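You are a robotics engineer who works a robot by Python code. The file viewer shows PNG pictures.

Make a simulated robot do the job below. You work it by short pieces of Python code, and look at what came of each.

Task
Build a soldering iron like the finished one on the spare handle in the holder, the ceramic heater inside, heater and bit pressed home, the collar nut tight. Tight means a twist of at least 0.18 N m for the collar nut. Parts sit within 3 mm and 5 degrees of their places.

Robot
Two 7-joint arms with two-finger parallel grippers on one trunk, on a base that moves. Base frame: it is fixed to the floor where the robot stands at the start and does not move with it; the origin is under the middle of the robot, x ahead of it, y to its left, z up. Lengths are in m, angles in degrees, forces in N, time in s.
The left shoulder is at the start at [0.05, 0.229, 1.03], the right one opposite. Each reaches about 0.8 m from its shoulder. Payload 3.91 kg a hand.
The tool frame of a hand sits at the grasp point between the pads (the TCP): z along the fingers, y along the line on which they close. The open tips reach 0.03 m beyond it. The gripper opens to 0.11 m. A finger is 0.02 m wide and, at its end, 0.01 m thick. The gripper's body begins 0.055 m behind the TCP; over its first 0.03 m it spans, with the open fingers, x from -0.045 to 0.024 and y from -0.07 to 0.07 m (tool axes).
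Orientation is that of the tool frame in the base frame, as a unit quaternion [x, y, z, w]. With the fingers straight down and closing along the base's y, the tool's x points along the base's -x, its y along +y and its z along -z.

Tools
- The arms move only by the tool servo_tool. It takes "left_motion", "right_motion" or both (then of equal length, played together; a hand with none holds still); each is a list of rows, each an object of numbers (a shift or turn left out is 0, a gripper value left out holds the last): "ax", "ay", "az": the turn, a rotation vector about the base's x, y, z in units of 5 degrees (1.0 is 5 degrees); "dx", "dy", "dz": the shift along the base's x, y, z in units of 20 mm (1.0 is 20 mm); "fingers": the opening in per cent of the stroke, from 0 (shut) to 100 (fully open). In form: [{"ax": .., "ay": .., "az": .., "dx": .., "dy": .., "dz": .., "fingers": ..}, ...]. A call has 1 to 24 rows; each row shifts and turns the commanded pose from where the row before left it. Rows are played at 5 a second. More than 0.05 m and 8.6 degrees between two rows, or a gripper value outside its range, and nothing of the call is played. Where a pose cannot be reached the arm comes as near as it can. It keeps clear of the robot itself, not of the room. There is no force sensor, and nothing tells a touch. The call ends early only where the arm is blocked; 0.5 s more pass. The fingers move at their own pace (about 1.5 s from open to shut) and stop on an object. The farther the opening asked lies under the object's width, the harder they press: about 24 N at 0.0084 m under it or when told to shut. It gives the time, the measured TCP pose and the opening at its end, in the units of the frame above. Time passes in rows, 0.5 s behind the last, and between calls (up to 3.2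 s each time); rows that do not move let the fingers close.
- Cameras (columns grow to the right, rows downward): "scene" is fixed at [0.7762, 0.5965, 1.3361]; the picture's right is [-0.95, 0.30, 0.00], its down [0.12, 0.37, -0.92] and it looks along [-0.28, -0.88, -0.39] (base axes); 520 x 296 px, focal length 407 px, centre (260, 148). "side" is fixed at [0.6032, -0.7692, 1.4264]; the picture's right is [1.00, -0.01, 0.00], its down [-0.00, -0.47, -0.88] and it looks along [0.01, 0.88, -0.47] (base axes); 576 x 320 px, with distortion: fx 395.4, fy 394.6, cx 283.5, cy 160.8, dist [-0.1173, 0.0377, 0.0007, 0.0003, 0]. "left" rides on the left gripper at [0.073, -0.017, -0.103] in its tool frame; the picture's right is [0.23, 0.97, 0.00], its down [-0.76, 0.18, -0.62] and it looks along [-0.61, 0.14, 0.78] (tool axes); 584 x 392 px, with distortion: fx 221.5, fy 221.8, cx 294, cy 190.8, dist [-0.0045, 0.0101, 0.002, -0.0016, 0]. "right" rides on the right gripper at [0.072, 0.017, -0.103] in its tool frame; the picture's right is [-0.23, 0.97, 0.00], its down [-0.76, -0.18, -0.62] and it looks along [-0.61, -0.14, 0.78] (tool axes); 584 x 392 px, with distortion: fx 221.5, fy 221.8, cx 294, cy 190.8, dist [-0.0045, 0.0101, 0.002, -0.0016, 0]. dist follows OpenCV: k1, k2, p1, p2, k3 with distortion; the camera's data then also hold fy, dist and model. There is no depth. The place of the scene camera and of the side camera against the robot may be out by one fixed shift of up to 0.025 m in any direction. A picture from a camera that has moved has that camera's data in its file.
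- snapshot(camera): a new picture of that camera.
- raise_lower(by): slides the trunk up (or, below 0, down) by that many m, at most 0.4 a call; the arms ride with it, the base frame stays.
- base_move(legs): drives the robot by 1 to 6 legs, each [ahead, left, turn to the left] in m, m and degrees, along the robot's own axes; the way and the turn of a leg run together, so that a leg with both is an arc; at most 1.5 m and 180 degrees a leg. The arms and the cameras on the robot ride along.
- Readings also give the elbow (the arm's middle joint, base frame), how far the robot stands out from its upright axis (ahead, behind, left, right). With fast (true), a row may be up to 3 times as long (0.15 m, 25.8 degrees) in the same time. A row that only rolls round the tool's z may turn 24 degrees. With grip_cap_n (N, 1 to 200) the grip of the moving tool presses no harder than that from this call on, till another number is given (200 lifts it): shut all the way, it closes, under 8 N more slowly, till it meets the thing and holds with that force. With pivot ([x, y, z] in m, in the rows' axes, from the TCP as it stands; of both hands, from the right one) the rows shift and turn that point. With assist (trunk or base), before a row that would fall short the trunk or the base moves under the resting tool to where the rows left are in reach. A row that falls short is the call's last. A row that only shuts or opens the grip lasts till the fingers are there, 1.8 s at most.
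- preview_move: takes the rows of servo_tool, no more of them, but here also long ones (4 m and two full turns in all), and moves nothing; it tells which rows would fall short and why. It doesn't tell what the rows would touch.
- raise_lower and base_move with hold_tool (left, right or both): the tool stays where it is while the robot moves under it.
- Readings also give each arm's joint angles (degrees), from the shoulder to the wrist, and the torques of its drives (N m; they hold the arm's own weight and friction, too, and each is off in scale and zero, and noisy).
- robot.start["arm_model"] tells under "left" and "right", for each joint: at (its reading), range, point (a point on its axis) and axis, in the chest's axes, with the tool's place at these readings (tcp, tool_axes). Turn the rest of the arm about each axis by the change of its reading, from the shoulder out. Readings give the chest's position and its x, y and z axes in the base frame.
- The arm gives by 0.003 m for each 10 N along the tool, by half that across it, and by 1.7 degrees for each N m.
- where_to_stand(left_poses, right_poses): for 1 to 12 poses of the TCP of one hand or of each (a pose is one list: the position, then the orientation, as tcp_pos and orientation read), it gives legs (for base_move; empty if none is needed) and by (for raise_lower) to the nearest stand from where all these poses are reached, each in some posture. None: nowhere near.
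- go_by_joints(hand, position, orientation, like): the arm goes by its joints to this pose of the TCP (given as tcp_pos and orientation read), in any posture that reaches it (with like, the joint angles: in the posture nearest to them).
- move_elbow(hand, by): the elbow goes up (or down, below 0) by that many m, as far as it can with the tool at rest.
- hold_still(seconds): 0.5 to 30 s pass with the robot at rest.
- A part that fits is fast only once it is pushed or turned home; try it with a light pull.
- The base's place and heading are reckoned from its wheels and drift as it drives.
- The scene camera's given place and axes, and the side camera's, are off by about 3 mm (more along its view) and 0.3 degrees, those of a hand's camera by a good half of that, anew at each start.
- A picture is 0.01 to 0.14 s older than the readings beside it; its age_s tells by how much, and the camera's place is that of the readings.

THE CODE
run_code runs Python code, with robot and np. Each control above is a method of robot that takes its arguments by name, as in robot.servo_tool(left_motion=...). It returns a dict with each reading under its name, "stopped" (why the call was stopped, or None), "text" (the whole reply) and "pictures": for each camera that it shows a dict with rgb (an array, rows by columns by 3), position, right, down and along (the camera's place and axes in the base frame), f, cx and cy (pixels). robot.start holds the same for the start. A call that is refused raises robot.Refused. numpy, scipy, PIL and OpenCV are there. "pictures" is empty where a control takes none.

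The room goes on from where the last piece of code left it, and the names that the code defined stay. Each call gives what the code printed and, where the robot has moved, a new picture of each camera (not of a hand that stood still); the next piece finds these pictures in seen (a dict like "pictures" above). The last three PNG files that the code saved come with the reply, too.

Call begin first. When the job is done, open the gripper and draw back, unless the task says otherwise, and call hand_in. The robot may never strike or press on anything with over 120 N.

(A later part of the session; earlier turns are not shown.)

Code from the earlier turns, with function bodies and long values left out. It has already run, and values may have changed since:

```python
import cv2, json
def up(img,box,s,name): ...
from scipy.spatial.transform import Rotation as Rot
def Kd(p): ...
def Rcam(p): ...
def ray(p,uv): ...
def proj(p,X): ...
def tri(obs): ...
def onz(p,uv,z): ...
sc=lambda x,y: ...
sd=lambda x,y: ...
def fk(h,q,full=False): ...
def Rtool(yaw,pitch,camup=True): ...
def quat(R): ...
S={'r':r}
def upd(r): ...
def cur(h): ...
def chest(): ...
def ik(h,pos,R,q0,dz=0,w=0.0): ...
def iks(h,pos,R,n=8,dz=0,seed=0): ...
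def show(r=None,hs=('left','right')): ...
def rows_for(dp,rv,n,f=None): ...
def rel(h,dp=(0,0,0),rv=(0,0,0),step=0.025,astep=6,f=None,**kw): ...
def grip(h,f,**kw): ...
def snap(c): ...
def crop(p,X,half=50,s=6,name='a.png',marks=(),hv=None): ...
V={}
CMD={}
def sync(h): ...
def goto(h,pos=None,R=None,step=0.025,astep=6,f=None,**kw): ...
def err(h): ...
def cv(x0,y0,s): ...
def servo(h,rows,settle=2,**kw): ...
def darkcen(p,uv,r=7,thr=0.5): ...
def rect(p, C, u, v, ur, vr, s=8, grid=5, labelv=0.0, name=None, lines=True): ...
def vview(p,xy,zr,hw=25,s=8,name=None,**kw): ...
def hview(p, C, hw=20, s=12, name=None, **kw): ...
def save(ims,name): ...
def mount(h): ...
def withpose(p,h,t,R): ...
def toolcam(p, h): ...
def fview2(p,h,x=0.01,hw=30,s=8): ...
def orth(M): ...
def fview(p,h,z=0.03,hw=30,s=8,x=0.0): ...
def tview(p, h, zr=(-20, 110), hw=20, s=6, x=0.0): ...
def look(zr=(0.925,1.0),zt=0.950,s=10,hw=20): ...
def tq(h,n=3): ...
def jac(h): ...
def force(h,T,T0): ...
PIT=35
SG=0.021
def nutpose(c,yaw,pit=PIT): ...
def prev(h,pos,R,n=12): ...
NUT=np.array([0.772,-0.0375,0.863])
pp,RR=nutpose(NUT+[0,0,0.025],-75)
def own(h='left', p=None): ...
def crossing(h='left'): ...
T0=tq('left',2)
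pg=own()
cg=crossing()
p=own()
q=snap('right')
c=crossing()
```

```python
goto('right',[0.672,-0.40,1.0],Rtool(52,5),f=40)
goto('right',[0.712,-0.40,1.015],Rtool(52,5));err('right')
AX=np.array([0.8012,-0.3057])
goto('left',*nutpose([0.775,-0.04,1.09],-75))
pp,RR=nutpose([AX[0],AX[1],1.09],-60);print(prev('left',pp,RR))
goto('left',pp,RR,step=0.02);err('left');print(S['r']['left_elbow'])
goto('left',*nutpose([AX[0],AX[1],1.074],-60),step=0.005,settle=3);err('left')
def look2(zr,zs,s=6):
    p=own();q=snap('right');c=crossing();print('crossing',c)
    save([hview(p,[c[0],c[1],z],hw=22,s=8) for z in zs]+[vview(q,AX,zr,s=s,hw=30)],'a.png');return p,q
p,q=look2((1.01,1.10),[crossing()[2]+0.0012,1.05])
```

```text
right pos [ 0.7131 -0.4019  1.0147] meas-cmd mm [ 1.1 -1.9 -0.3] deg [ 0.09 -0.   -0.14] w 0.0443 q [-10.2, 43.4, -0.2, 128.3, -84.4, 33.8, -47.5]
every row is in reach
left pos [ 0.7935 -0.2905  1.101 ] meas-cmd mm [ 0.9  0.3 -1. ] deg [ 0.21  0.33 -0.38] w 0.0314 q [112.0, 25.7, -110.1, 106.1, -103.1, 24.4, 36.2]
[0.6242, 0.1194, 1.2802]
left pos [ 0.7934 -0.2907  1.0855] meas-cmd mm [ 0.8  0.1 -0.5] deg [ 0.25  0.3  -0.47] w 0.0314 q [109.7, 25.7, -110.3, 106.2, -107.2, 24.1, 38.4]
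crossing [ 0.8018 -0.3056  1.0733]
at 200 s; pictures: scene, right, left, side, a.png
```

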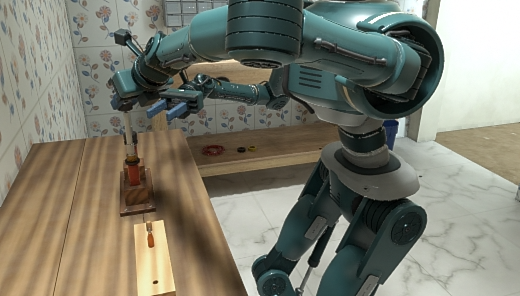

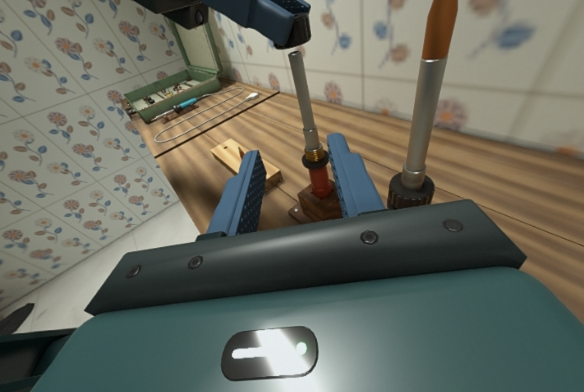

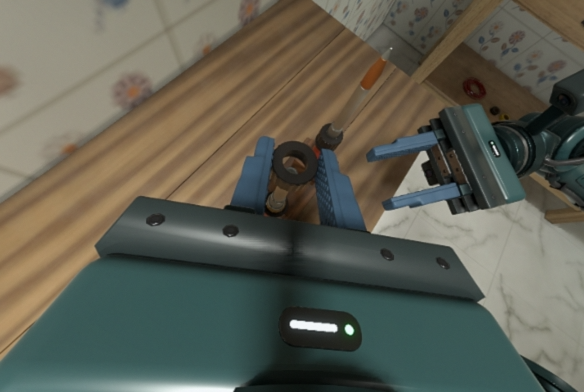

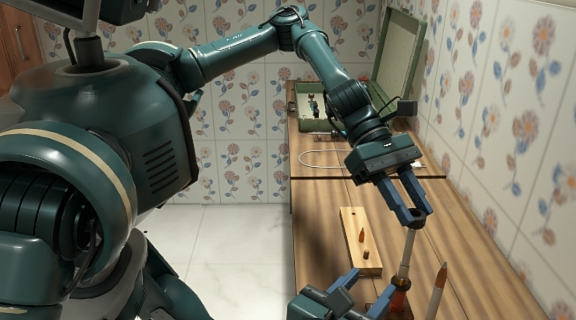

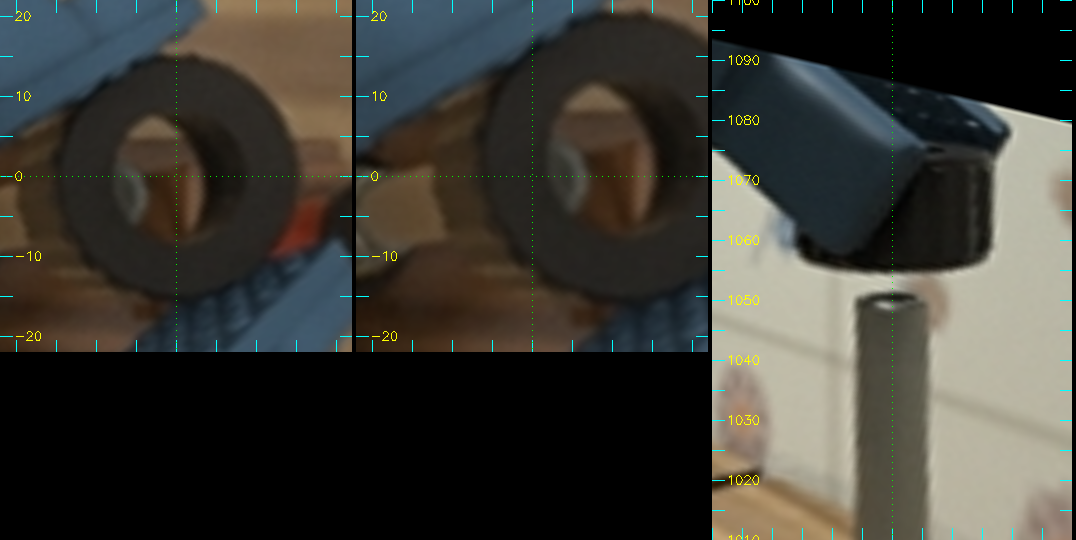

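```python
rel('left',[0,0,0.012],step=0.005)
r=upd(robot.move_elbow(hand='left',by=-0.14));print([l for l in r['text'].split('\n') if 'reach' in l or 'elbow' in l])
servo('left',[dict(dx=0.)]);err('left');print(S['r']['left_elbow'])
t,R=cur('left');Rd=Rtool(-60,PIT)
rel('left',[0,0,-0.012],Rot.from_matrix(Rd@R.T).as_rotvec(degrees=True),step=0.004,settle=3);err('left');print(S['r']['left_elbow'])
CMD['left']=(CMD['left'][0],Rd)
p,q=look2((1.01,1.10),[crossing()[2]+0.0012,1.05])
```

```text
['left_elbow: [0.6351, 0.1256, 1.1442]', 'right_elbow: [0.3297, -0.6671, 0.952]']
left pos [ 0.7926 -0.2892  1.0978] meas-cmd mm [ 0.   1.6 -0.2] deg [ 0.21  0.33 -0.38] w 0.0314 q [82.1, 27.1, -75.3, 106.1, -112.3, 50.7, 22.5]
[0.6351, 0.1256, 1.1442]
left pos [ 0.7936 -0.291   1.0846] meas-cmd mm [ 1.  -0.2 -1.4] deg [ 0.37  0.27 -0.21] w 0.0314 q [80.6, 27.2, -76.0, 106.7, -115.4, 49.8, 23.9]
[0.6339, 0.1272, 1.1381]
crossing [ 0.8023 -0.3058  1.0725]
at 204 s; pictures: scene, side, a.png
```

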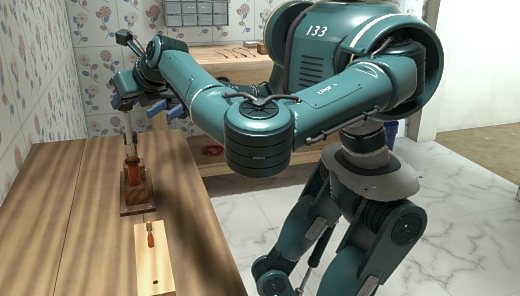

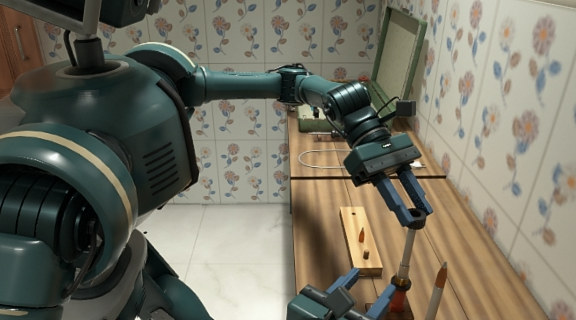

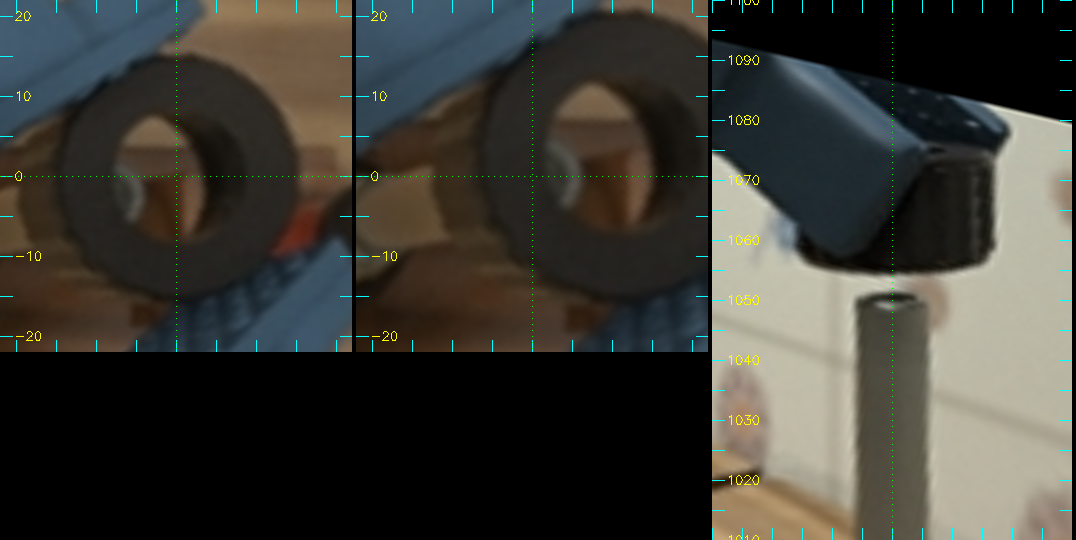

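```python
rel('left',[-0.0004,0.0003,-0.002],step=0.002);T0=tq('left',2)
Tp=T0
for i,d in enumerate([0.012,0.012,0.02,0.02,0.018]):
    rel('left',[0,0,-d],step=0.004,settle=2);T=tq('left',2);f=force('left',T,Tp);Tp=T;print(i,crossing(),f.round(1),S['r']['left_joint angles'])
    if f[2]<-3: break
goto('right',[0.712,-0.40,0.96],Rtool(52,5));err('right')
p,q=look2((0.92,1.02),[crossing()[2]+0.0012]);print(S['r']['left_elbow'])
```

```text
0 [ 0.8012 -0.3048  1.0598] [-0.2  0.1  0.3] [78.9, 27.5, -76.7, 107.0, -117.1, 48.7, 23.9]
1 [ 0.8014 -0.3055  1.0469] [-0.1  0.3  0. ] [77.5, 27.5, -77.3, 106.9, -118.8, 47.8, 24.0]
2 [ 0.8018 -0.3046  1.0273] [-0.1 -0.5 -0.4] [75.2, 27.7, -78.1, 106.8, -121.2, 46.3, 24.0]
3 [ 0.8024 -0.3061  1.0074] [-0.5 -0.2  0.3] [72.9, 27.6, -79.0, 106.0, -123.4, 44.7, 23.7]
4 [ 0.8024 -0.3057  0.9885] [-0.8  0.9  0.4] [71.7, 27.7, -80.8, 105.5, -125.6, 42.5, 24.4]
right pos [ 0.7133 -0.4012  0.9599] meas-cmd mm [ 1.3 -1.2 -0.1] deg [ 0.16  0.03 -0.22] w 0.0443 q [-13.2, 37.2, -1.8, 122.0, -79.6, 35.6, -62.0]
crossing [ 0.8026 -0.3056  0.9885]
[0.623, 0.1338, 1.0898]
at 217 s; pictures: scene, right, left, side, a.png
```

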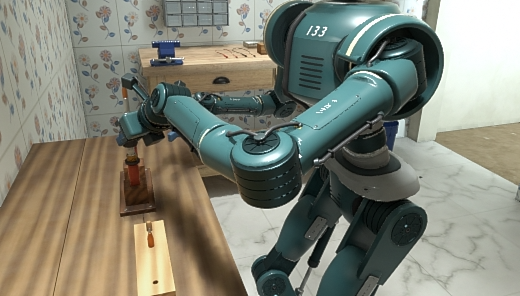

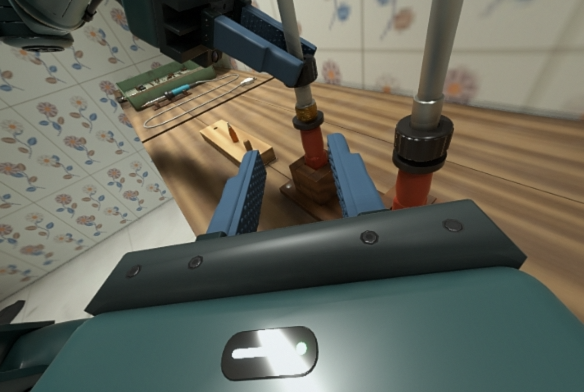

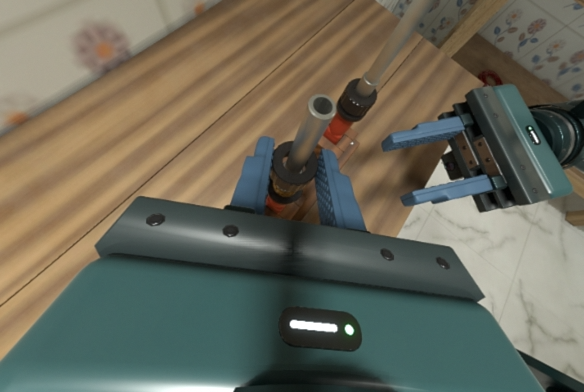

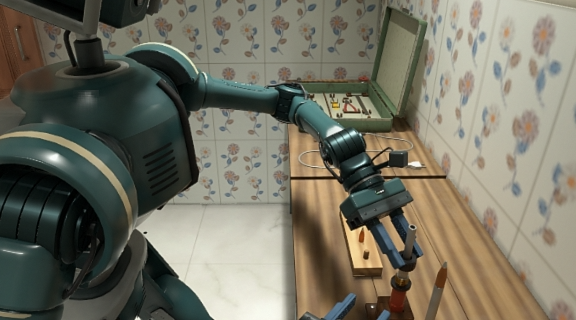

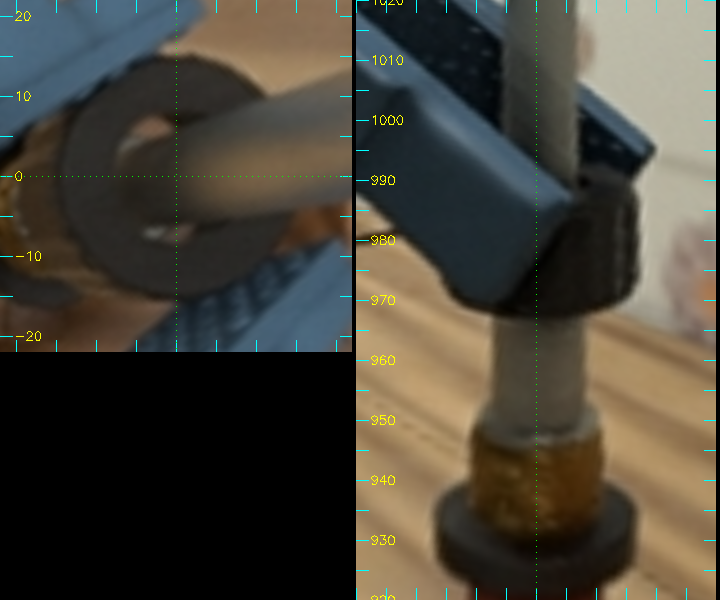

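```python
rel('left',[-0.0003,0.0,-0.001]);T0=tq('left',3);ims=[]
for i in range(12):
    rel('left',[0,0,-0.003 if i<6 else -0.0015],step=0.0015,settle=1);T=tq('left',2);f=force('left',T,T0);print(i,crossing(),f.round(1))
    if i>=4: ims.append(vview(snap('right'),AX,(0.92,0.99),s=5,hw=22))
    if f[2]<-3: break
save(ims[-5:] or [vview(snap('right'),AX,(0.92,0.99),s=5,hw=22)],'a.png');err('left')
```

```text
0 [ 0.8026 -0.3057  0.9854] [ 0.2 -0.5 -0.2]
1 [ 0.8028 -0.3045  0.9822] [-0.2 -0.3 -0.1]
2 [ 0.8013 -0.3053  0.9791] [-0.6  0.3  0.2]
3 [ 0.8036 -0.3042  0.9755] [-0.8  1.3  0.8]
4 [ 0.8017 -0.305   0.9738] [-0.1 -0.4 -0.1]
5 [ 0.8006 -0.3044  0.9707] [-0.7  1.1  0.3]
6 [ 0.8015 -0.305   0.9688] [-0.2 -0.4 -0.2]
7 [ 0.8004 -0.3042  0.967 ] [-0.5  0.   0.1]
8 [ 0.8002 -0.3042  0.9667] [-0.8  1.2 -2.1]
9 [ 0.8018 -0.3049  0.9668] [-0.4  0.6 -4.3]
left pos [ 0.7931 -0.29    0.9787] meas-cmd mm [1.2 0.5 1.7] deg [-0.32 -0.37  0.18] w 0.0314 q [68.8, 27.7, -81.5, 104.4, -128.2, 40.3, 23.9]
at 231 s; pictures: scene, left, side, a.png
```

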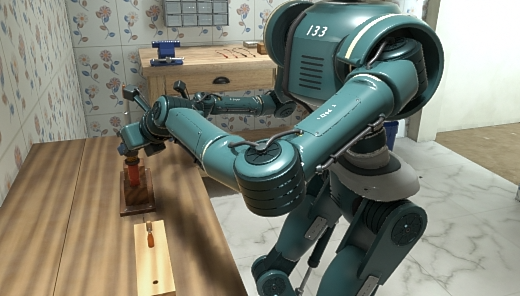

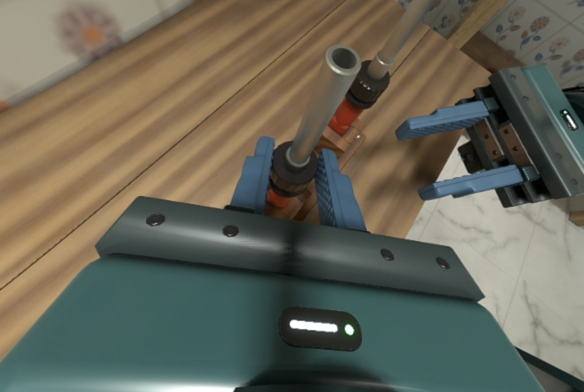

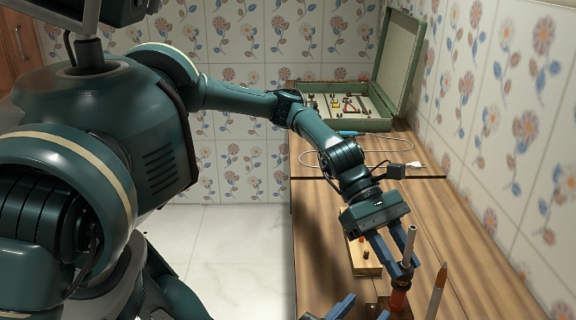

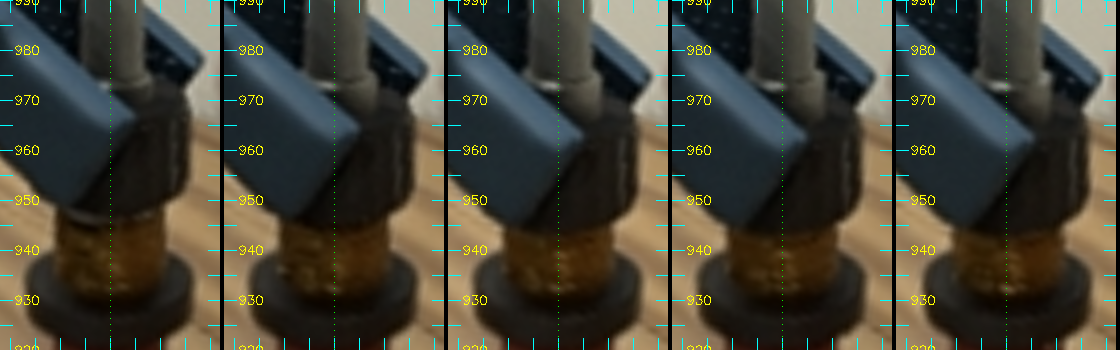

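```python
def cyaw(h='left'):
    z=CMD[h][1][:,2];return np.degrees(np.arctan2(z[1],z[0]))
def ccross(h='left'):
    t,R=CMD[h];return t+R[:,2]*SG
def turn_rows(dyaw,dz=0.0,astep=3.,dxy=(0,0)):
    t,R=CMD['left'];c=ccross();n=max(1,int(np.ceil(abs(dyaw)/astep)));rows=[];prevp=t
    for i in range(1,n+1):
        Rz=Rot.from_euler('z',dyaw*i/n,degrees=True).as_matrix()
        p=c+Rz@(t-c)+np.array([dxy[0],dxy[1],dz])*i/n;d=(p-prevp)/0.02;prevp=p
        rows.append(dict(dx=float(d[0]),dy=float(d[1]),dz=float(d[2]),az=float(dyaw/n/5)))
    return rows
def turn(dyaw,dz=0.0,astep=3.,settle=2,dxy=(0,0)): return servo('left',turn_rows(dyaw,dz,astep,dxy),settle=settle)
def wrench(T,T0,h='left'):
    q=S['r'][h+'_joint angles'];p,R,pts,axs=fk(h,q,True);p=p+R[:,2]*SG
    J=np.array([np.r_[np.cross(a,p-o),a] for a,o in zip(axs,pts)])
    w=1/np.array([0.2,0.2,0.13,0.13,0.04,0.04,0.04])
    return np.linalg.lstsq(J*w[:,None],(T-T0)*w,rcond=None)[0]
print(robot.preview_move(left_motion=turn_rows(-55))['text'])
ims=[vview(snap('right'),AX,(0.92,0.99),s=6,hw=24)]
for k in range(2):
    turn(-25,-0.0003,astep=2.5);err('left');print(crossing(),S['r']['left_joint torques'],S['r']['left_elbow'])
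    ims.append(vview(snap('right'),AX,(0.92,0.99),s=6,hw=24))
save(ims,'a.png')
```

```text
every row is in reach
left pos [ 0.7995 -0.2892  0.9763] meas-cmd mm [ 0.5 -0.9 -0.4] deg [-0.28  0.25  0.25] w 0.0314 q [70.5, 26.0, -79.9, 88.8, -78.1, 41.9, -36.4]
[ 0.801  -0.3064  0.9643] [14.26, 0.47, 7.04, 1.78, 0.19, -0.8, -0.01] [0.6249, 0.1234, 1.0861]
left pos [ 0.8077 -0.2891  0.9763] meas-cmd mm [ 1.3  0.1 -0.1] deg [-0.26  0.01  0.18] w 0.0314 q [70.0, 14.9, -72.5, 64.9, -61.2, 69.5, -72.0]
[ 0.8019 -0.3053  0.9643] [14.79, 0.11, 4.94, 1.72, 0.2, -0.17, -0.02] [0.6405, 0.0633, 1.0816]
at 236 s; pictures: scene, left, side, a.png
```

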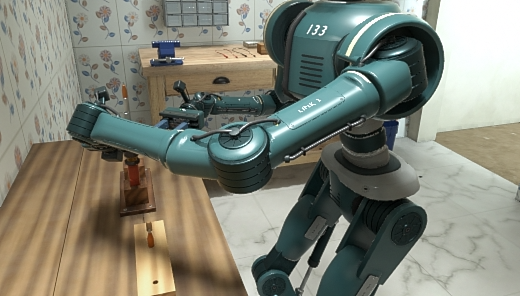

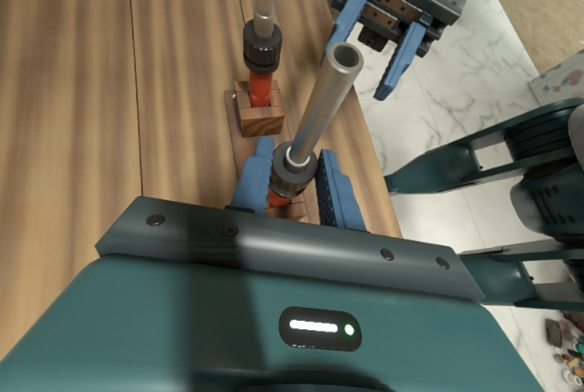

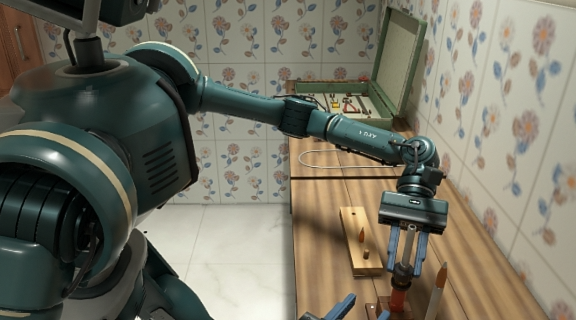

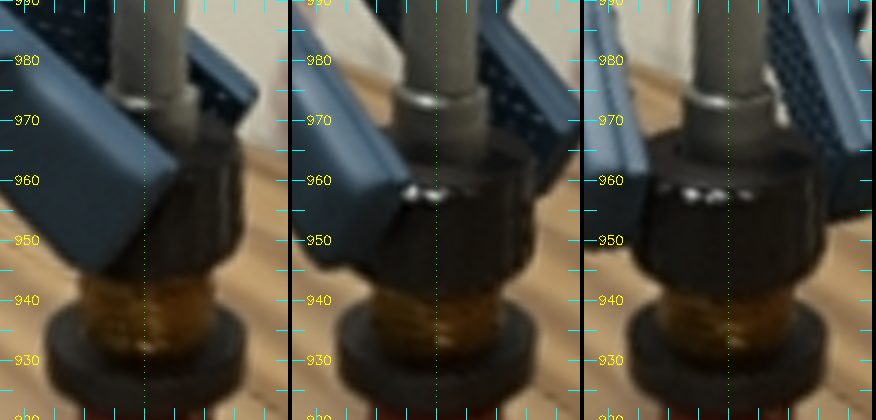

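```python
T0=tq('left',3);ims=[]
for i in range(8):
    rel('left',[0,0,-0.001],step=0.001,settle=1);T=tq('left',2);f=wrench(T,T0);print(i,ccross()[2].round(4),crossing(),f.round(2))
    ims.append(vview(snap('right'),AX,(0.92,0.99),s=5,hw=22))
    if f[2]<-4: break
save(ims[-5:],'a.png')
```

```text
0 0.9634 [ 0.8018 -0.3053  0.9643] [ 0.56 -1.1  -2.01  0.05  0.09 -0.15]
1 0.9624 [ 0.8018 -0.3053  0.9643] [ 0.22 -0.79 -1.98 -0.04  0.06 -0.11]
2 0.9614 [ 0.8019 -0.3053  0.9644] [ 0.22 -1.24 -3.7  -0.07  0.01 -0.04]
3 0.9604 [ 0.8018 -0.3053  0.9644] [-0.46 -0.58 -5.34 -0.2  -0.04  0.08]
at 242 s; pictures: scene, side, a.png
```

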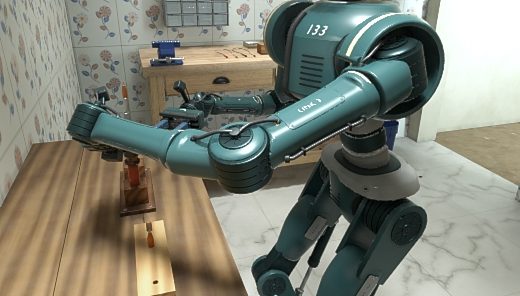

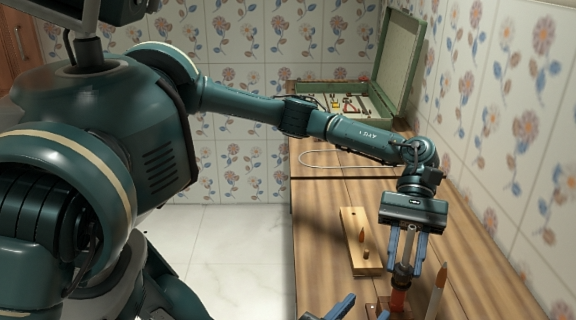

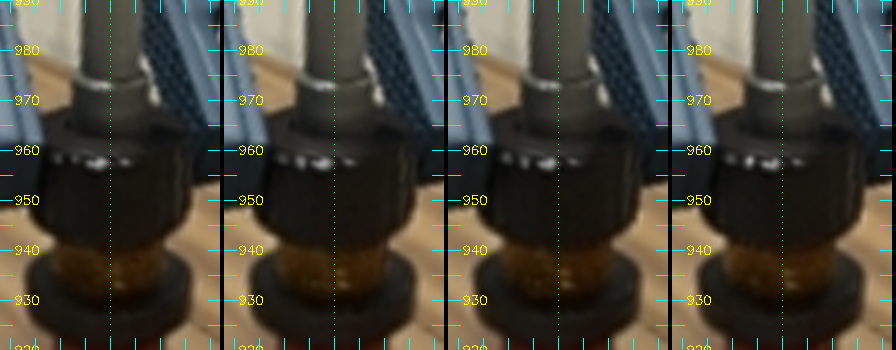

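```python
rel('left',[0,0,0.0035],step=0.002);grip('left',44,settle=1)
print(robot.preview_move(left_motion=turn_rows(75,astep=4))['text'],robot.preview_move(left_motion=turn_rows(-12,astep=4))['text'])
ims=[vview(snap('right'),AX,(0.92,0.99),s=6,hw=24)]
turn(68,astep=5,settle=3);err('left');print(cyaw(),crossing(),S['r']['left_elbow'])
p=own();c=crossing();ims.append(hview(p,[c[0],c[1],0.9655],hw=22,s=8));ims.append(vview(snap('right'),AX,(0.92,0.99),s=6,hw=24))
save(ims,'a.png')
```

```text
every row is in reach every row is in reach
left pos [ 0.7878 -0.2935  0.9756] meas-cmd mm [ 0.1  0.4 -0.3] deg [-0.22 -0.3   0.07] w 0.0481 q [64.5, 23.0, -80.2, 109.4, -152.7, 57.0, 51.4]
-42.00000000000001 [ 0.8007 -0.305   0.9637] [0.6203, 0.1049, 1.0559]
at 247 s; pictures: scene, left, side, a.png
```

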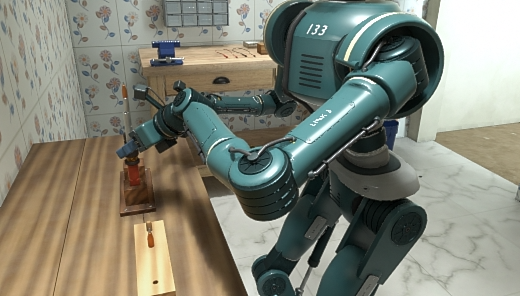

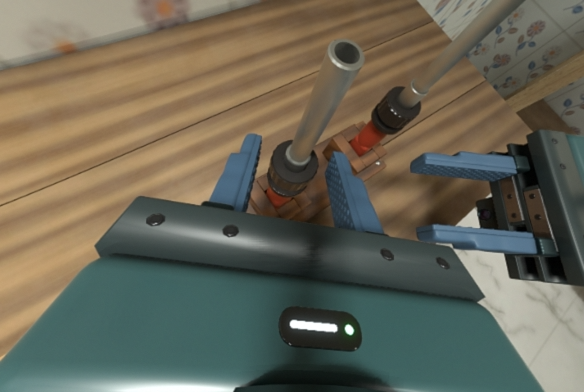

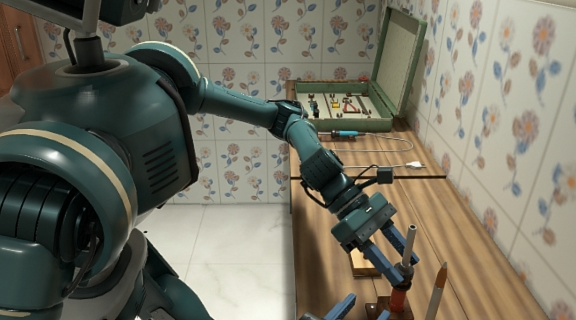

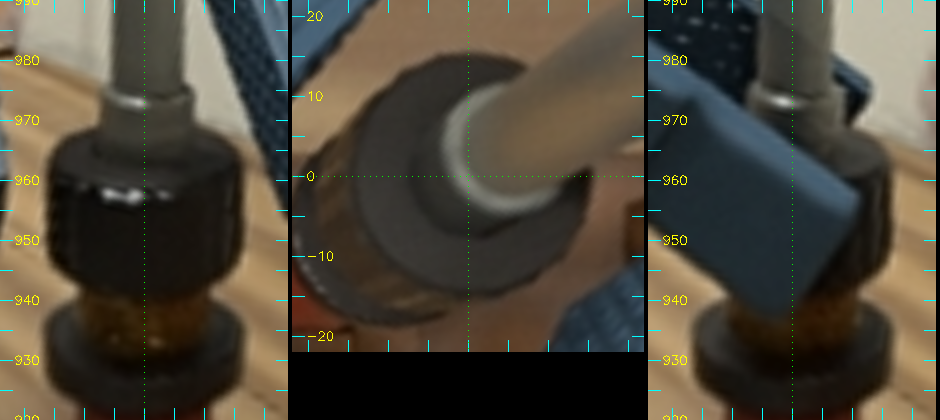

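```python
rel('left',[0.0002,-0.0005,0])
LOG=[]
def nutheight(q):
    im=vview(q,AX,(0.92,0.99),s=8,hw=4,lines=False).astype(float)
    y=(im[...,0]-im[...,2]).mean(1);z=990-np.arange(len(y))/8
    m=(z<950)&(z>928);yy=y[m];zz=z[m];lo=np.median(yy[:24]);hi=yy.max()
    i=np.argmax(yy>(lo+hi)/2);return round(zz[i],1),round(hi-lo)
def stroke(dy=-75,push=0.0015,dz=-0.0005,back=True,astep=3.2,half=False):
    grip('left',0,settle=1);w0=S['r']['left_gripper_width']
    rel('left',[0,0,-push],settle=0)
    turn(dy,dz,astep=astep,settle=2);T=tq('left',3);c=crossing();e=Rot.from_matrix(cur('left')[1]@CMD['left'][1].T).as_rotvec(degrees=True)
    grip('left',44,settle=2);To=tq('left',3);W=wrench(T,To)
    rel('left',[0,0,push],settle=0)
    q=snap('right');nh=nutheight(q)
    LOG.append((dy,W,q));print(len(LOG),'w',w0,'cross',c,'W',W.round(2),'dT',(T-To)[4:].round(2),'nut edge',nh,'q',S['r']['left_joint angles'])
    if back: turn(-dy,astep=6,settle=1)
    return W,vview(q,AX,(0.92,0.99),s=6,hw=22)
ims=[ims[0]]
for k in range(2): ims.append(stroke()[1])
save(ims,'a.png');err('left')
```

```text
1 w 0.0308 cross [ 0.8011 -0.3047  0.9626] W [-1.32  0.66 -2.51 -0.04 -0.07  0.09] dT [-0.38  0.26 -0.01] nut edge (np.float64(939.8), 37) q [72.7, 11.0, -75.4, 56.8, -56.5, 75.6, -80.2]
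2 w 0.0313 cross [ 0.8011 -0.306   0.9642] W [ 1.25 -1.39 -3.39 -0.02  0.2  -0.31] dT [-0.39  0.05 -0.03] nut edge (np.float64(939.5), 33) q [74.9, 11.2, -79.6, 56.4, -52.1, 74.2, -81.5]
left pos [ 0.7886 -0.2954  0.9756] meas-cmd mm [ 0.7 -1.   0.7] deg [-0.    0.01  0.67] w 0.048 q [73.5, 23.1, -89.7, 109.2, -152.0, 54.0, 60.9]
at 275 s; pictures: scene, side, a.png
```

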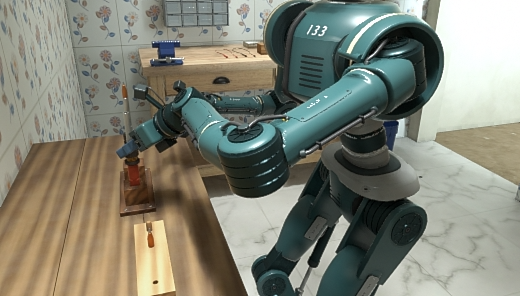

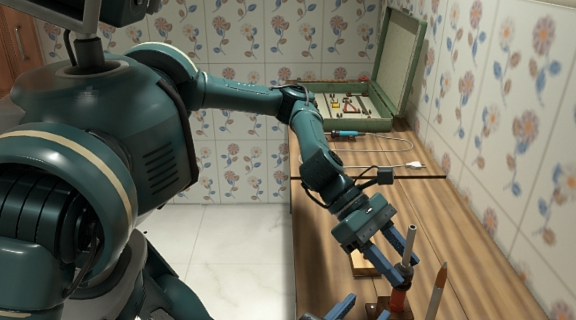

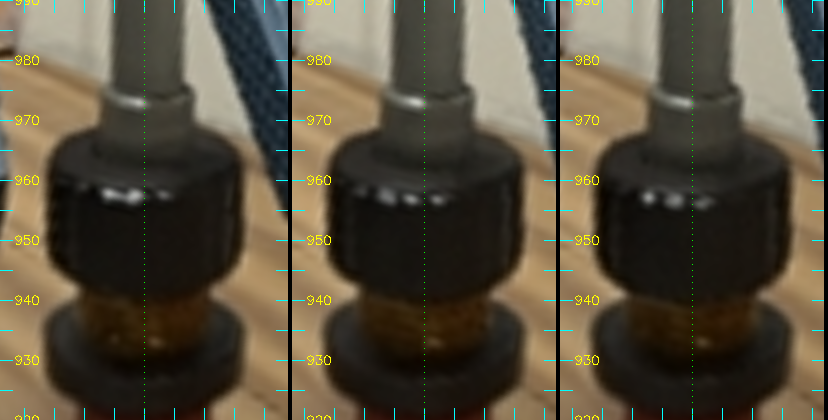

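```python
def stroke(dy=-75,push=0.0005,dz=-0.0004,back=True,astep=3.5,cap=12,n=3):
    grip('left',0,settle=2,grip_cap_n=cap);w0=S['r']['left_gripper_width']
    if push: rel('left',[0,0,-push],settle=0)
    turn(dy,dz,astep=astep,settle=2);T=tq('left',n);c=crossing()
    grip('left',44,settle=2);To=tq('left',n);W=wrench(T,To)
    if push: rel('left',[0,0,push],settle=0)
    q=snap('right');nh=nutheight(q)
    LOG.append((dy,W,q));print(len(LOG),'w',w0,'cross',c,'W',W.round(2),'dT',(T-To)[4:].round(2),'nut edge',float(nh[0]),nh[1],'q5',S['r']['left_joint angles'][4:])
    if back: turn(-dy,astep=6,settle=1)
    return (T-To)[6],vview(q,AX,(0.92,0.99),s=5,hw=20)
ims=[]
for k in range(6):
    t7,im=stroke();ims.append(im)
    if t7<-0.09: break
save(ims,'a.png'); err('left'); print(S['r']['left_elbow'])
```

```text
3 w 0.0312 cross [ 0.8011 -0.3061  0.964 ] W [-0.09 -0.95 -2.31 -0.13 -0.08  0.08] dT [-0.26 -0.18 -0.06] nut edge 939.1 33 q5 [-49.1, 73.1, -82.4]
4 w 0.0315 cross [ 0.8009 -0.3066  0.9628] W [-1.07 -0.13  1.29  0.02 -0.46  0.35] dT [ 0.12  0.27 -0.13] nut edge 938.9 30 q5 [-157.3, -65.5, 65.5]
left pos [ 0.7895 -0.2951  0.9758] meas-cmd mm [ 1.6 -0.7  1.7] deg [ 0.06 -0.12  0.74] w 0.048 q [87.7, 21.4, -104.9, 109.3, -152.8, 47.8, 76.6]
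[0.6468, 0.0988, 1.1629]
at 301 s; pictures: scene, side, a.png
```

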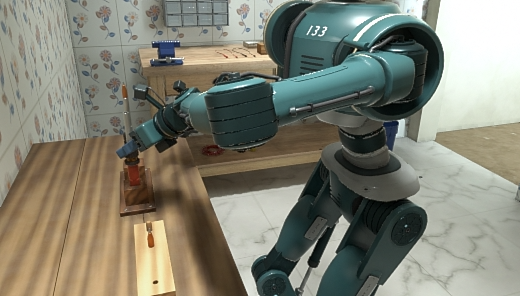

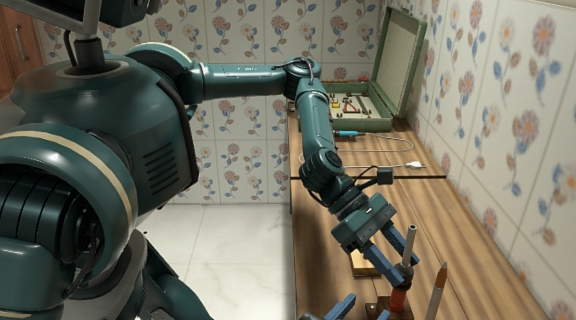

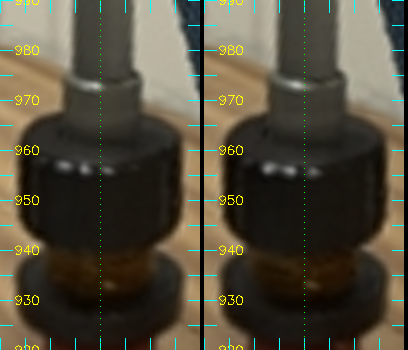

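```python
def elbow_to(z=1.05):
    dz=z-S['r']['left_elbow'][2]
    if abs(dz)>0.02:
        r=upd(robot.move_elbow(hand='left',by=float(dz)))
        odd=[l for l in r['text'].split('\n') if 'reach' in l]
        if odd or r['stopped']: print(odd,r['stopped'])
        servo('left',[dict(dx=0.)],settle=1)
elbow_to();err('left');print(S['r']['left_elbow'])
p=own();c=crossing();print(c);save([hview(p,[c[0],c[1],0.9635],hw=22,s=8)],'b.png')
ims=[]
for k in range(3):
    t7,im=stroke();ims.append(im);elbow_to()
    if t7<-0.11: break
save(ims,'a.png');err('left');print(S['r']['left_elbow'])
```

```text
left pos [ 0.7896 -0.2948  0.9754] meas-cmd mm [ 1.7 -0.4  1.3] deg [ 0.09 -0.19  0.61] w 0.048 q [63.6, 22.3, -79.3, 109.2, -153.1, 58.1, 50.9]
[0.6166, 0.1022, 1.0508]
[ 0.8025 -0.3062  0.9634]
5 w 0.0315 cross [ 0.8008 -0.3052  0.9637] W [-2.03  0.94  0.7  -0.09 -0.32  0.44] dT [ 0.05 -0.08 -0.02] nut edge 938.2 27 q5 [-57.3, 76.2, -79.2]
6 w 0.031 cross [ 0.8005 -0.3055  0.964 ] W [-3.13  1.89  0.55 -0.2  -0.44  0.7 ] dT [ 0.03 -0.09  0.01] nut edge 937.6 27 q5 [-54.0, 75.0, -81.3]
7 w 0.0317 cross [ 0.8007 -0.3059  0.964 ] W [ 0.86 -1.38 -2.93  0.08  0.17 -0.3 ] dT [-0.38  0.13 -0.02] nut edge 937.5 29 q5 [-56.8, 76.6, -79.6]
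left pos [ 0.7883 -0.2929  0.9772] meas-cmd mm [0.4 1.5 4.3] deg [ 0.13 -0.21  0.51] w 0.0484 q [64.3, 22.5, -79.4, 109.5, -152.4, 58.3, 50.9]
[0.6204, 0.1014, 1.0492]
at 346 s; pictures: scene, side, b.png, a.png
```

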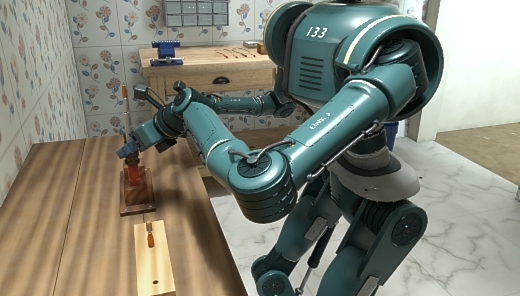

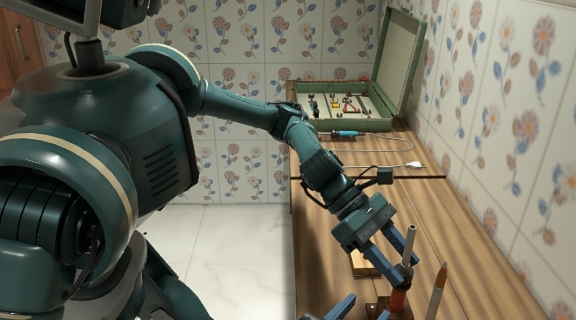

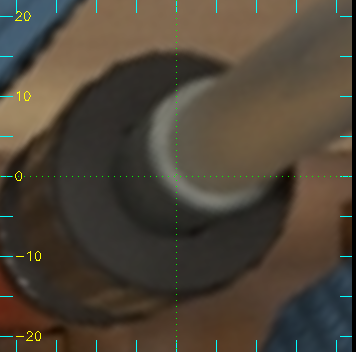

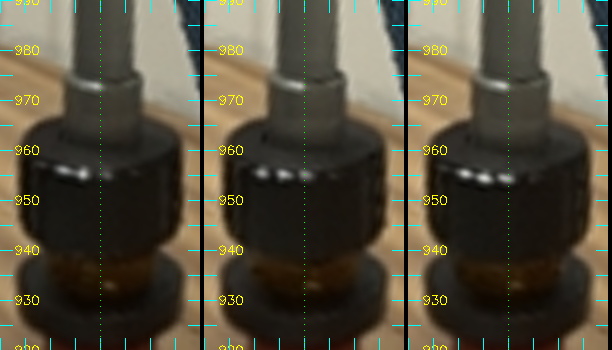

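```python
def recenter(zc,yaw=-42):
    sync('left');goto('left',*nutpose([0.8012,-0.3056,zc],yaw),settle=1)
ims=[];edge=937.4
for k in range(5):
    recenter(edge/1000+0.0235)
    t7,im=stroke();ims.append(im);elbow_to();edge-=0.42
    if t7<-0.11: break
save(ims,'a.png');err('left');print(S['r']['left_elbow'])
```

```text
8 w 0.0309 cross [ 0.8004 -0.3063  0.9585] W [ 0.27 -0.61 -0.01 -0.08 -0.01  0.03] dT [ 0.08 -0.17 -0.02] nut edge 937.1 21 q5 [-56.9, 77.0, -80.2]
9 w 0.0318 cross [ 0.8014 -0.3054  0.9622] W [-3.15  1.74 -2.25 -0.07 -0.32  0.45] dT [-0.44  0.28 -0.01] nut edge 936.8 20 q5 [-53.5, 75.2, -81.6]
10 w 0.0307 cross [ 0.8022 -0.3045  0.9588] W [-1.1   0.44  0.63 -0.11 -0.25  0.31] dT [ 0.07 -0.17 -0.04] nut edge 936.8 12 q5 [-56.0, 76.5, -80.6]
11 w 0.0315 cross [ 0.8015 -0.307   0.9579] W [-1.99  1.52  0.46 -0.17 -0.38  0.55] dT [-0.02 -0.17 -0.03] nut edge 935.6 12 q5 [-55.3, 76.3, -80.2]
12 w 0.0308 cross [ 0.8004 -0.3053  0.9596] W [-2.29  0.12  0.18 -0.1  -0.06  0.25] dT [0.24 0.14 0.07] nut edge 935.8 13 q5 [-56.0, 76.3, -80.2]
left pos [ 0.7884 -0.2926  0.9712] meas-cmd mm [-0.   1.5  0.3] deg [ 0.05 -0.18 -0.11] w 0.0489 q [64.7, 22.8, -80.3, 109.5, -152.4, 57.5, 51.3]
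[0.6188, 0.1054, 1.0507]
at 421 s; pictures: scene, left, side, a.png
```

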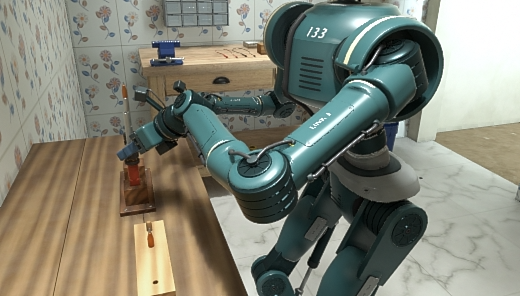

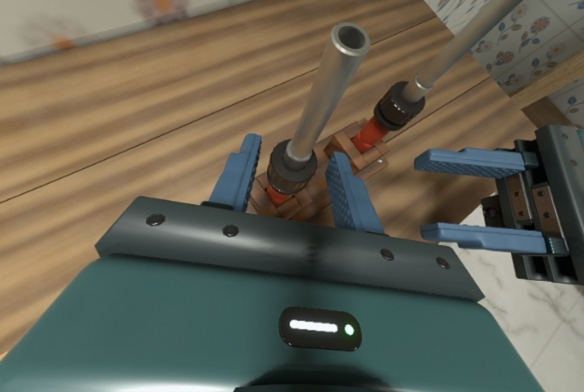

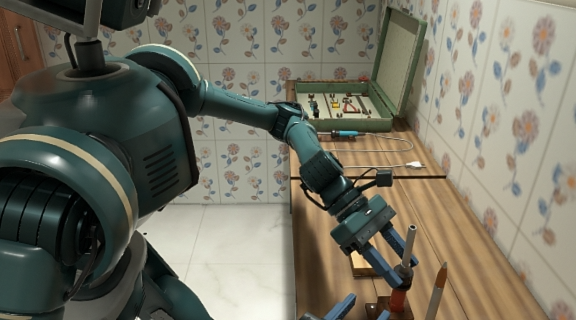

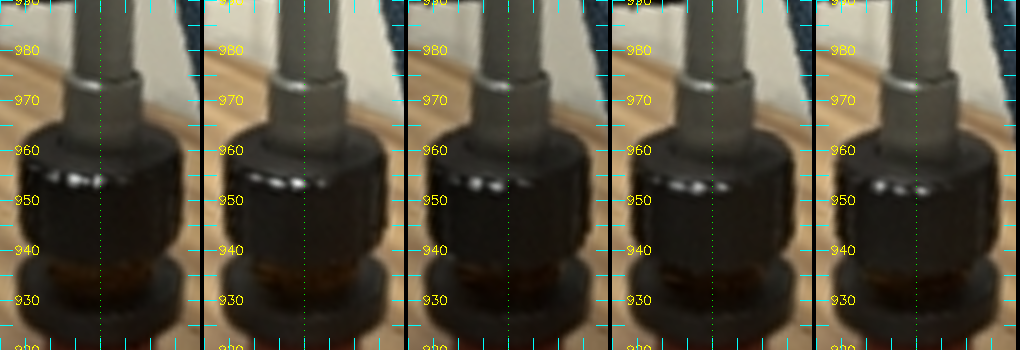

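```python
def nuttop(q):
    im=vview(q,AX,(0.94,0.98),s=8,hw=8,lines=False).astype(float).mean(2);y=im.max(1);z=980-np.arange(len(y))/8
    def cen(a,b):
        m=(z>a)&(z<b);w=np.clip(y[m]-0.6*y[m].max(),0,None);return float((w*z[m]).sum()/w.sum())
    return round(cen(970,976)-cen(945,959),2)
print([nuttop(l[2]) for l in LOG])
ims=[]
for k in range(4):
    recenter(edge/1000+0.0235)
    t7,im=stroke(n=4);ims.append(im);elbow_to();edge-=0.42;print('  step-to-nut',nuttop(LOG[-1][2]))
    if t7<-0.11: break
q=LOG[-1][2];FIN=np.array([0.8005,-0.4255])
save(ims+[vview(q,FIN,(0.92,0.99),s=5,hw=22)],'a.png');err('left')
```

```text
[15.72, 15.81, 16.28, 16.64, 17.15, 17.51, 18.25, 18.44, 19.1, 19.56, 19.97, 19.97]
13 w 0.0315 cross [ 0.7997 -0.3058  0.9585] W [-1.23  0.62  0.6  -0.09 -0.27  0.29] dT [ 0.02 -0.12 -0.06] nut edge 934.8 6 q5 [-57.0, 76.7, -80.0]
  step-to-nut 20.34
14 w 0.0308 cross [ 0.7996 -0.3071  0.9598] W [-2.51  1.47  0.76 -0.19 -0.48  0.63] dT [ 0.01 -0.21 -0.06] nut edge 935.1 4 q5 [-52.4, 75.5, -81.5]
  step-to-nut 22.25
15 w 0.0318 cross [ 0.8018 -0.3066  0.957 ] W [-0.76  1.48  0.23 -0.03 -0.22  0.3 ] dT [-0.16 -0.05 -0.  ] nut edge 939.4 2 q5 [-56.4, 76.8, -79.6]
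  step-to-nut 22.34
16 w 0.031 cross [ 0.8009 -0.3052  0.9585] W [ 0.04 -1.34 -2.83 -0.09 -0.02 -0.  ] dT [-0.3  -0.12 -0.05] nut edge 947.4 2 q5 [-57.3, 77.5, -79.2]
  step-to-nut 23.06
left pos [ 0.7874 -0.2938  0.9704] meas-cmd mm [-1.   0.3  1.2] deg [ 0.05  0.26 -0.04] w 0.048 q [69.8, 23.2, -84.3, 109.7, -150.5, 56.3, 55.3]
at 481 s; pictures: scene, side, a.png
```

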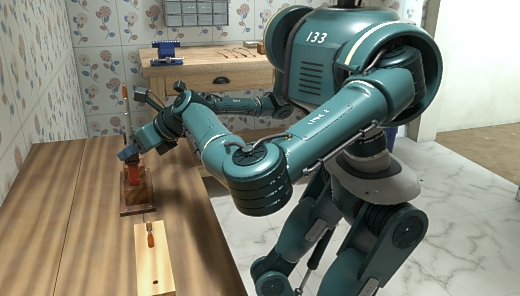

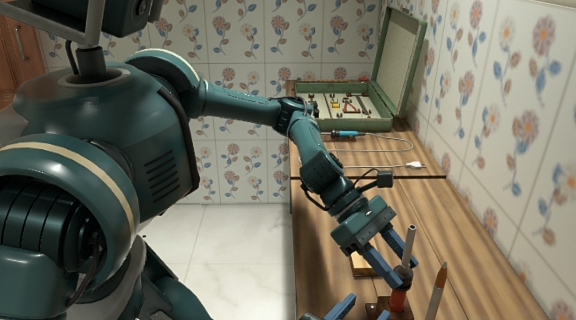

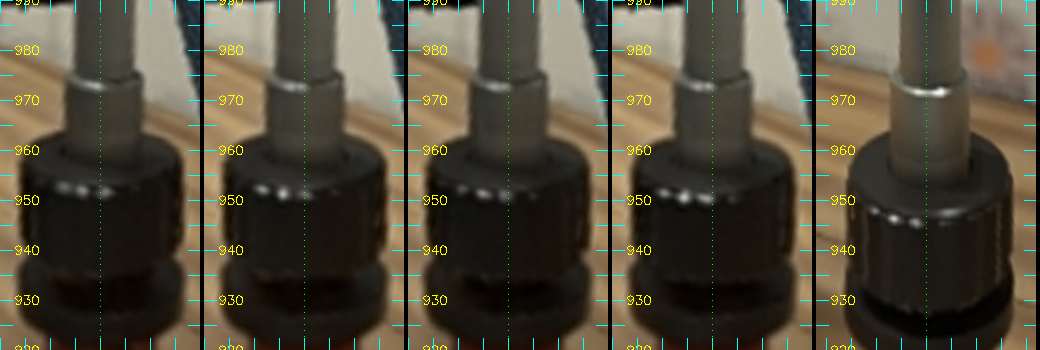

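```python
ims=[]
for k in range(4):
    recenter(0.9565)
    t7,im=stroke(n=4);ims.append(im);elbow_to();print('  step-to-nut',nuttop(LOG[-1][2]))
    if t7<-0.11: break
q=LOG[-1][2]
save(ims+[vview(q,FIN,(0.92,0.99),s=5,hw=22)],'a.png');err('left')
```

```text
17 w 0.0313 cross [ 0.8012 -0.3049  0.9568] W [-1.1   0.79  1.05 -0.15 -0.5   0.49] dT [-0.04 -0.41 -0.14] nut edge 947.2 3 q5 [-53.1, 75.6, -81.2]
  step-to-nut 23.42
left pos [ 0.7881 -0.296   0.9681] meas-cmd mm [-0.3 -1.9 -0. ] deg [0.01 0.17 0.21] w 0.0486 q [66.9, 22.7, -81.8, 109.3, -151.5, 57.2, 53.2]
at 497 s; pictures: scene, side, a.png
```

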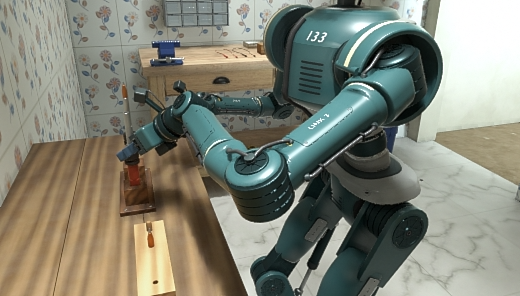

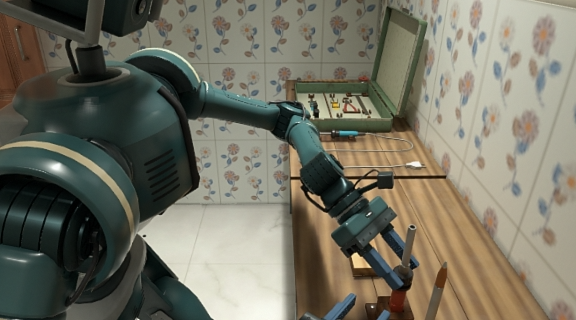

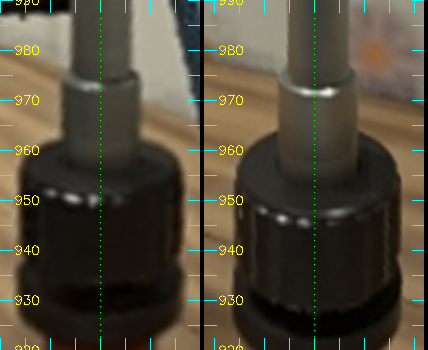

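```python
recenter(0.9555,-62);err('left')
Tb=tq('left',10);print('open',Tb)
grip('left',0,settle=2,grip_cap_n=200);T=tq('left',8);print('closed',S['r']['left_gripper_width'],(T-Tb).round(2))
ims=[]
def ribs():
    p=snap('left');return cv2.resize(p['rgb'][135:205,262:328],None,fx=4,fy=4,interpolation=cv2.INTER_CUBIC)
ims.append(ribs())
for k in range(8):
    turn(-4,astep=2,settle=1);T=tq('left',6);R=cur('left')[1]
    print(k,'yaw cmd',round(cyaw(),1),'meas',round(np.degrees(np.arctan2(R[1,2],R[0,2])),2),'dT7',(T-Tb)[6].round(3),'Mz',((T-Tb)[6]/0.574).round(2),'w',S['r']['left_gripper_width'])
    ims.append(ribs())
    if (T-Tb)[6]/0.574<-0.36: break
save(ims[-5:],'a.png')
```

```text
left pos [ 0.7948 -0.2892  0.968 ] meas-cmd mm [1.7 1.2 0.5] deg [-0.28 -0.35 -0.19] w 0.0486 q [74.5, 28.6, -87.9, 103.4, -123.6, 34.8, 23.2]
open [13.15  -0.34   7.138  1.565 -0.127 -0.731 -0.008]
closed 0.0307 [ 0.01  0.27 -0.07 -0.16 -0.01  0.06 -0.01]
0 yaw cmd -66.0 meas -65.84 dT7 -0.014 Mz -0.02 w 0.0307
1 yaw cmd -70.0 meas -69.97 dT7 -0.015 Mz -0.03 w 0.0307
2 yaw cmd -74.0 meas -74.15 dT7 -0.012 Mz -0.02 w 0.0307
3 yaw cmd -78.0 meas -77.94 dT7 -0.004 Mz -0.01 w 0.0307
4 yaw cmd -82.0 meas -82.32 dT7 -0.009 Mz -0.02 w 0.0307
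5 yaw cmd -86.0 meas -85.86 dT7 0.055 Mz 0.1 w 0.0307
6 yaw cmd -90.0 meas -89.7 dT7 0.063 Mz 0.11 w 0.0307
7 yaw cmd -94.0 meas -93.76 dT7 0.061 Mz 0.11 w 0.0307
at 525 s; pictures: scene, left, side, a.png
```

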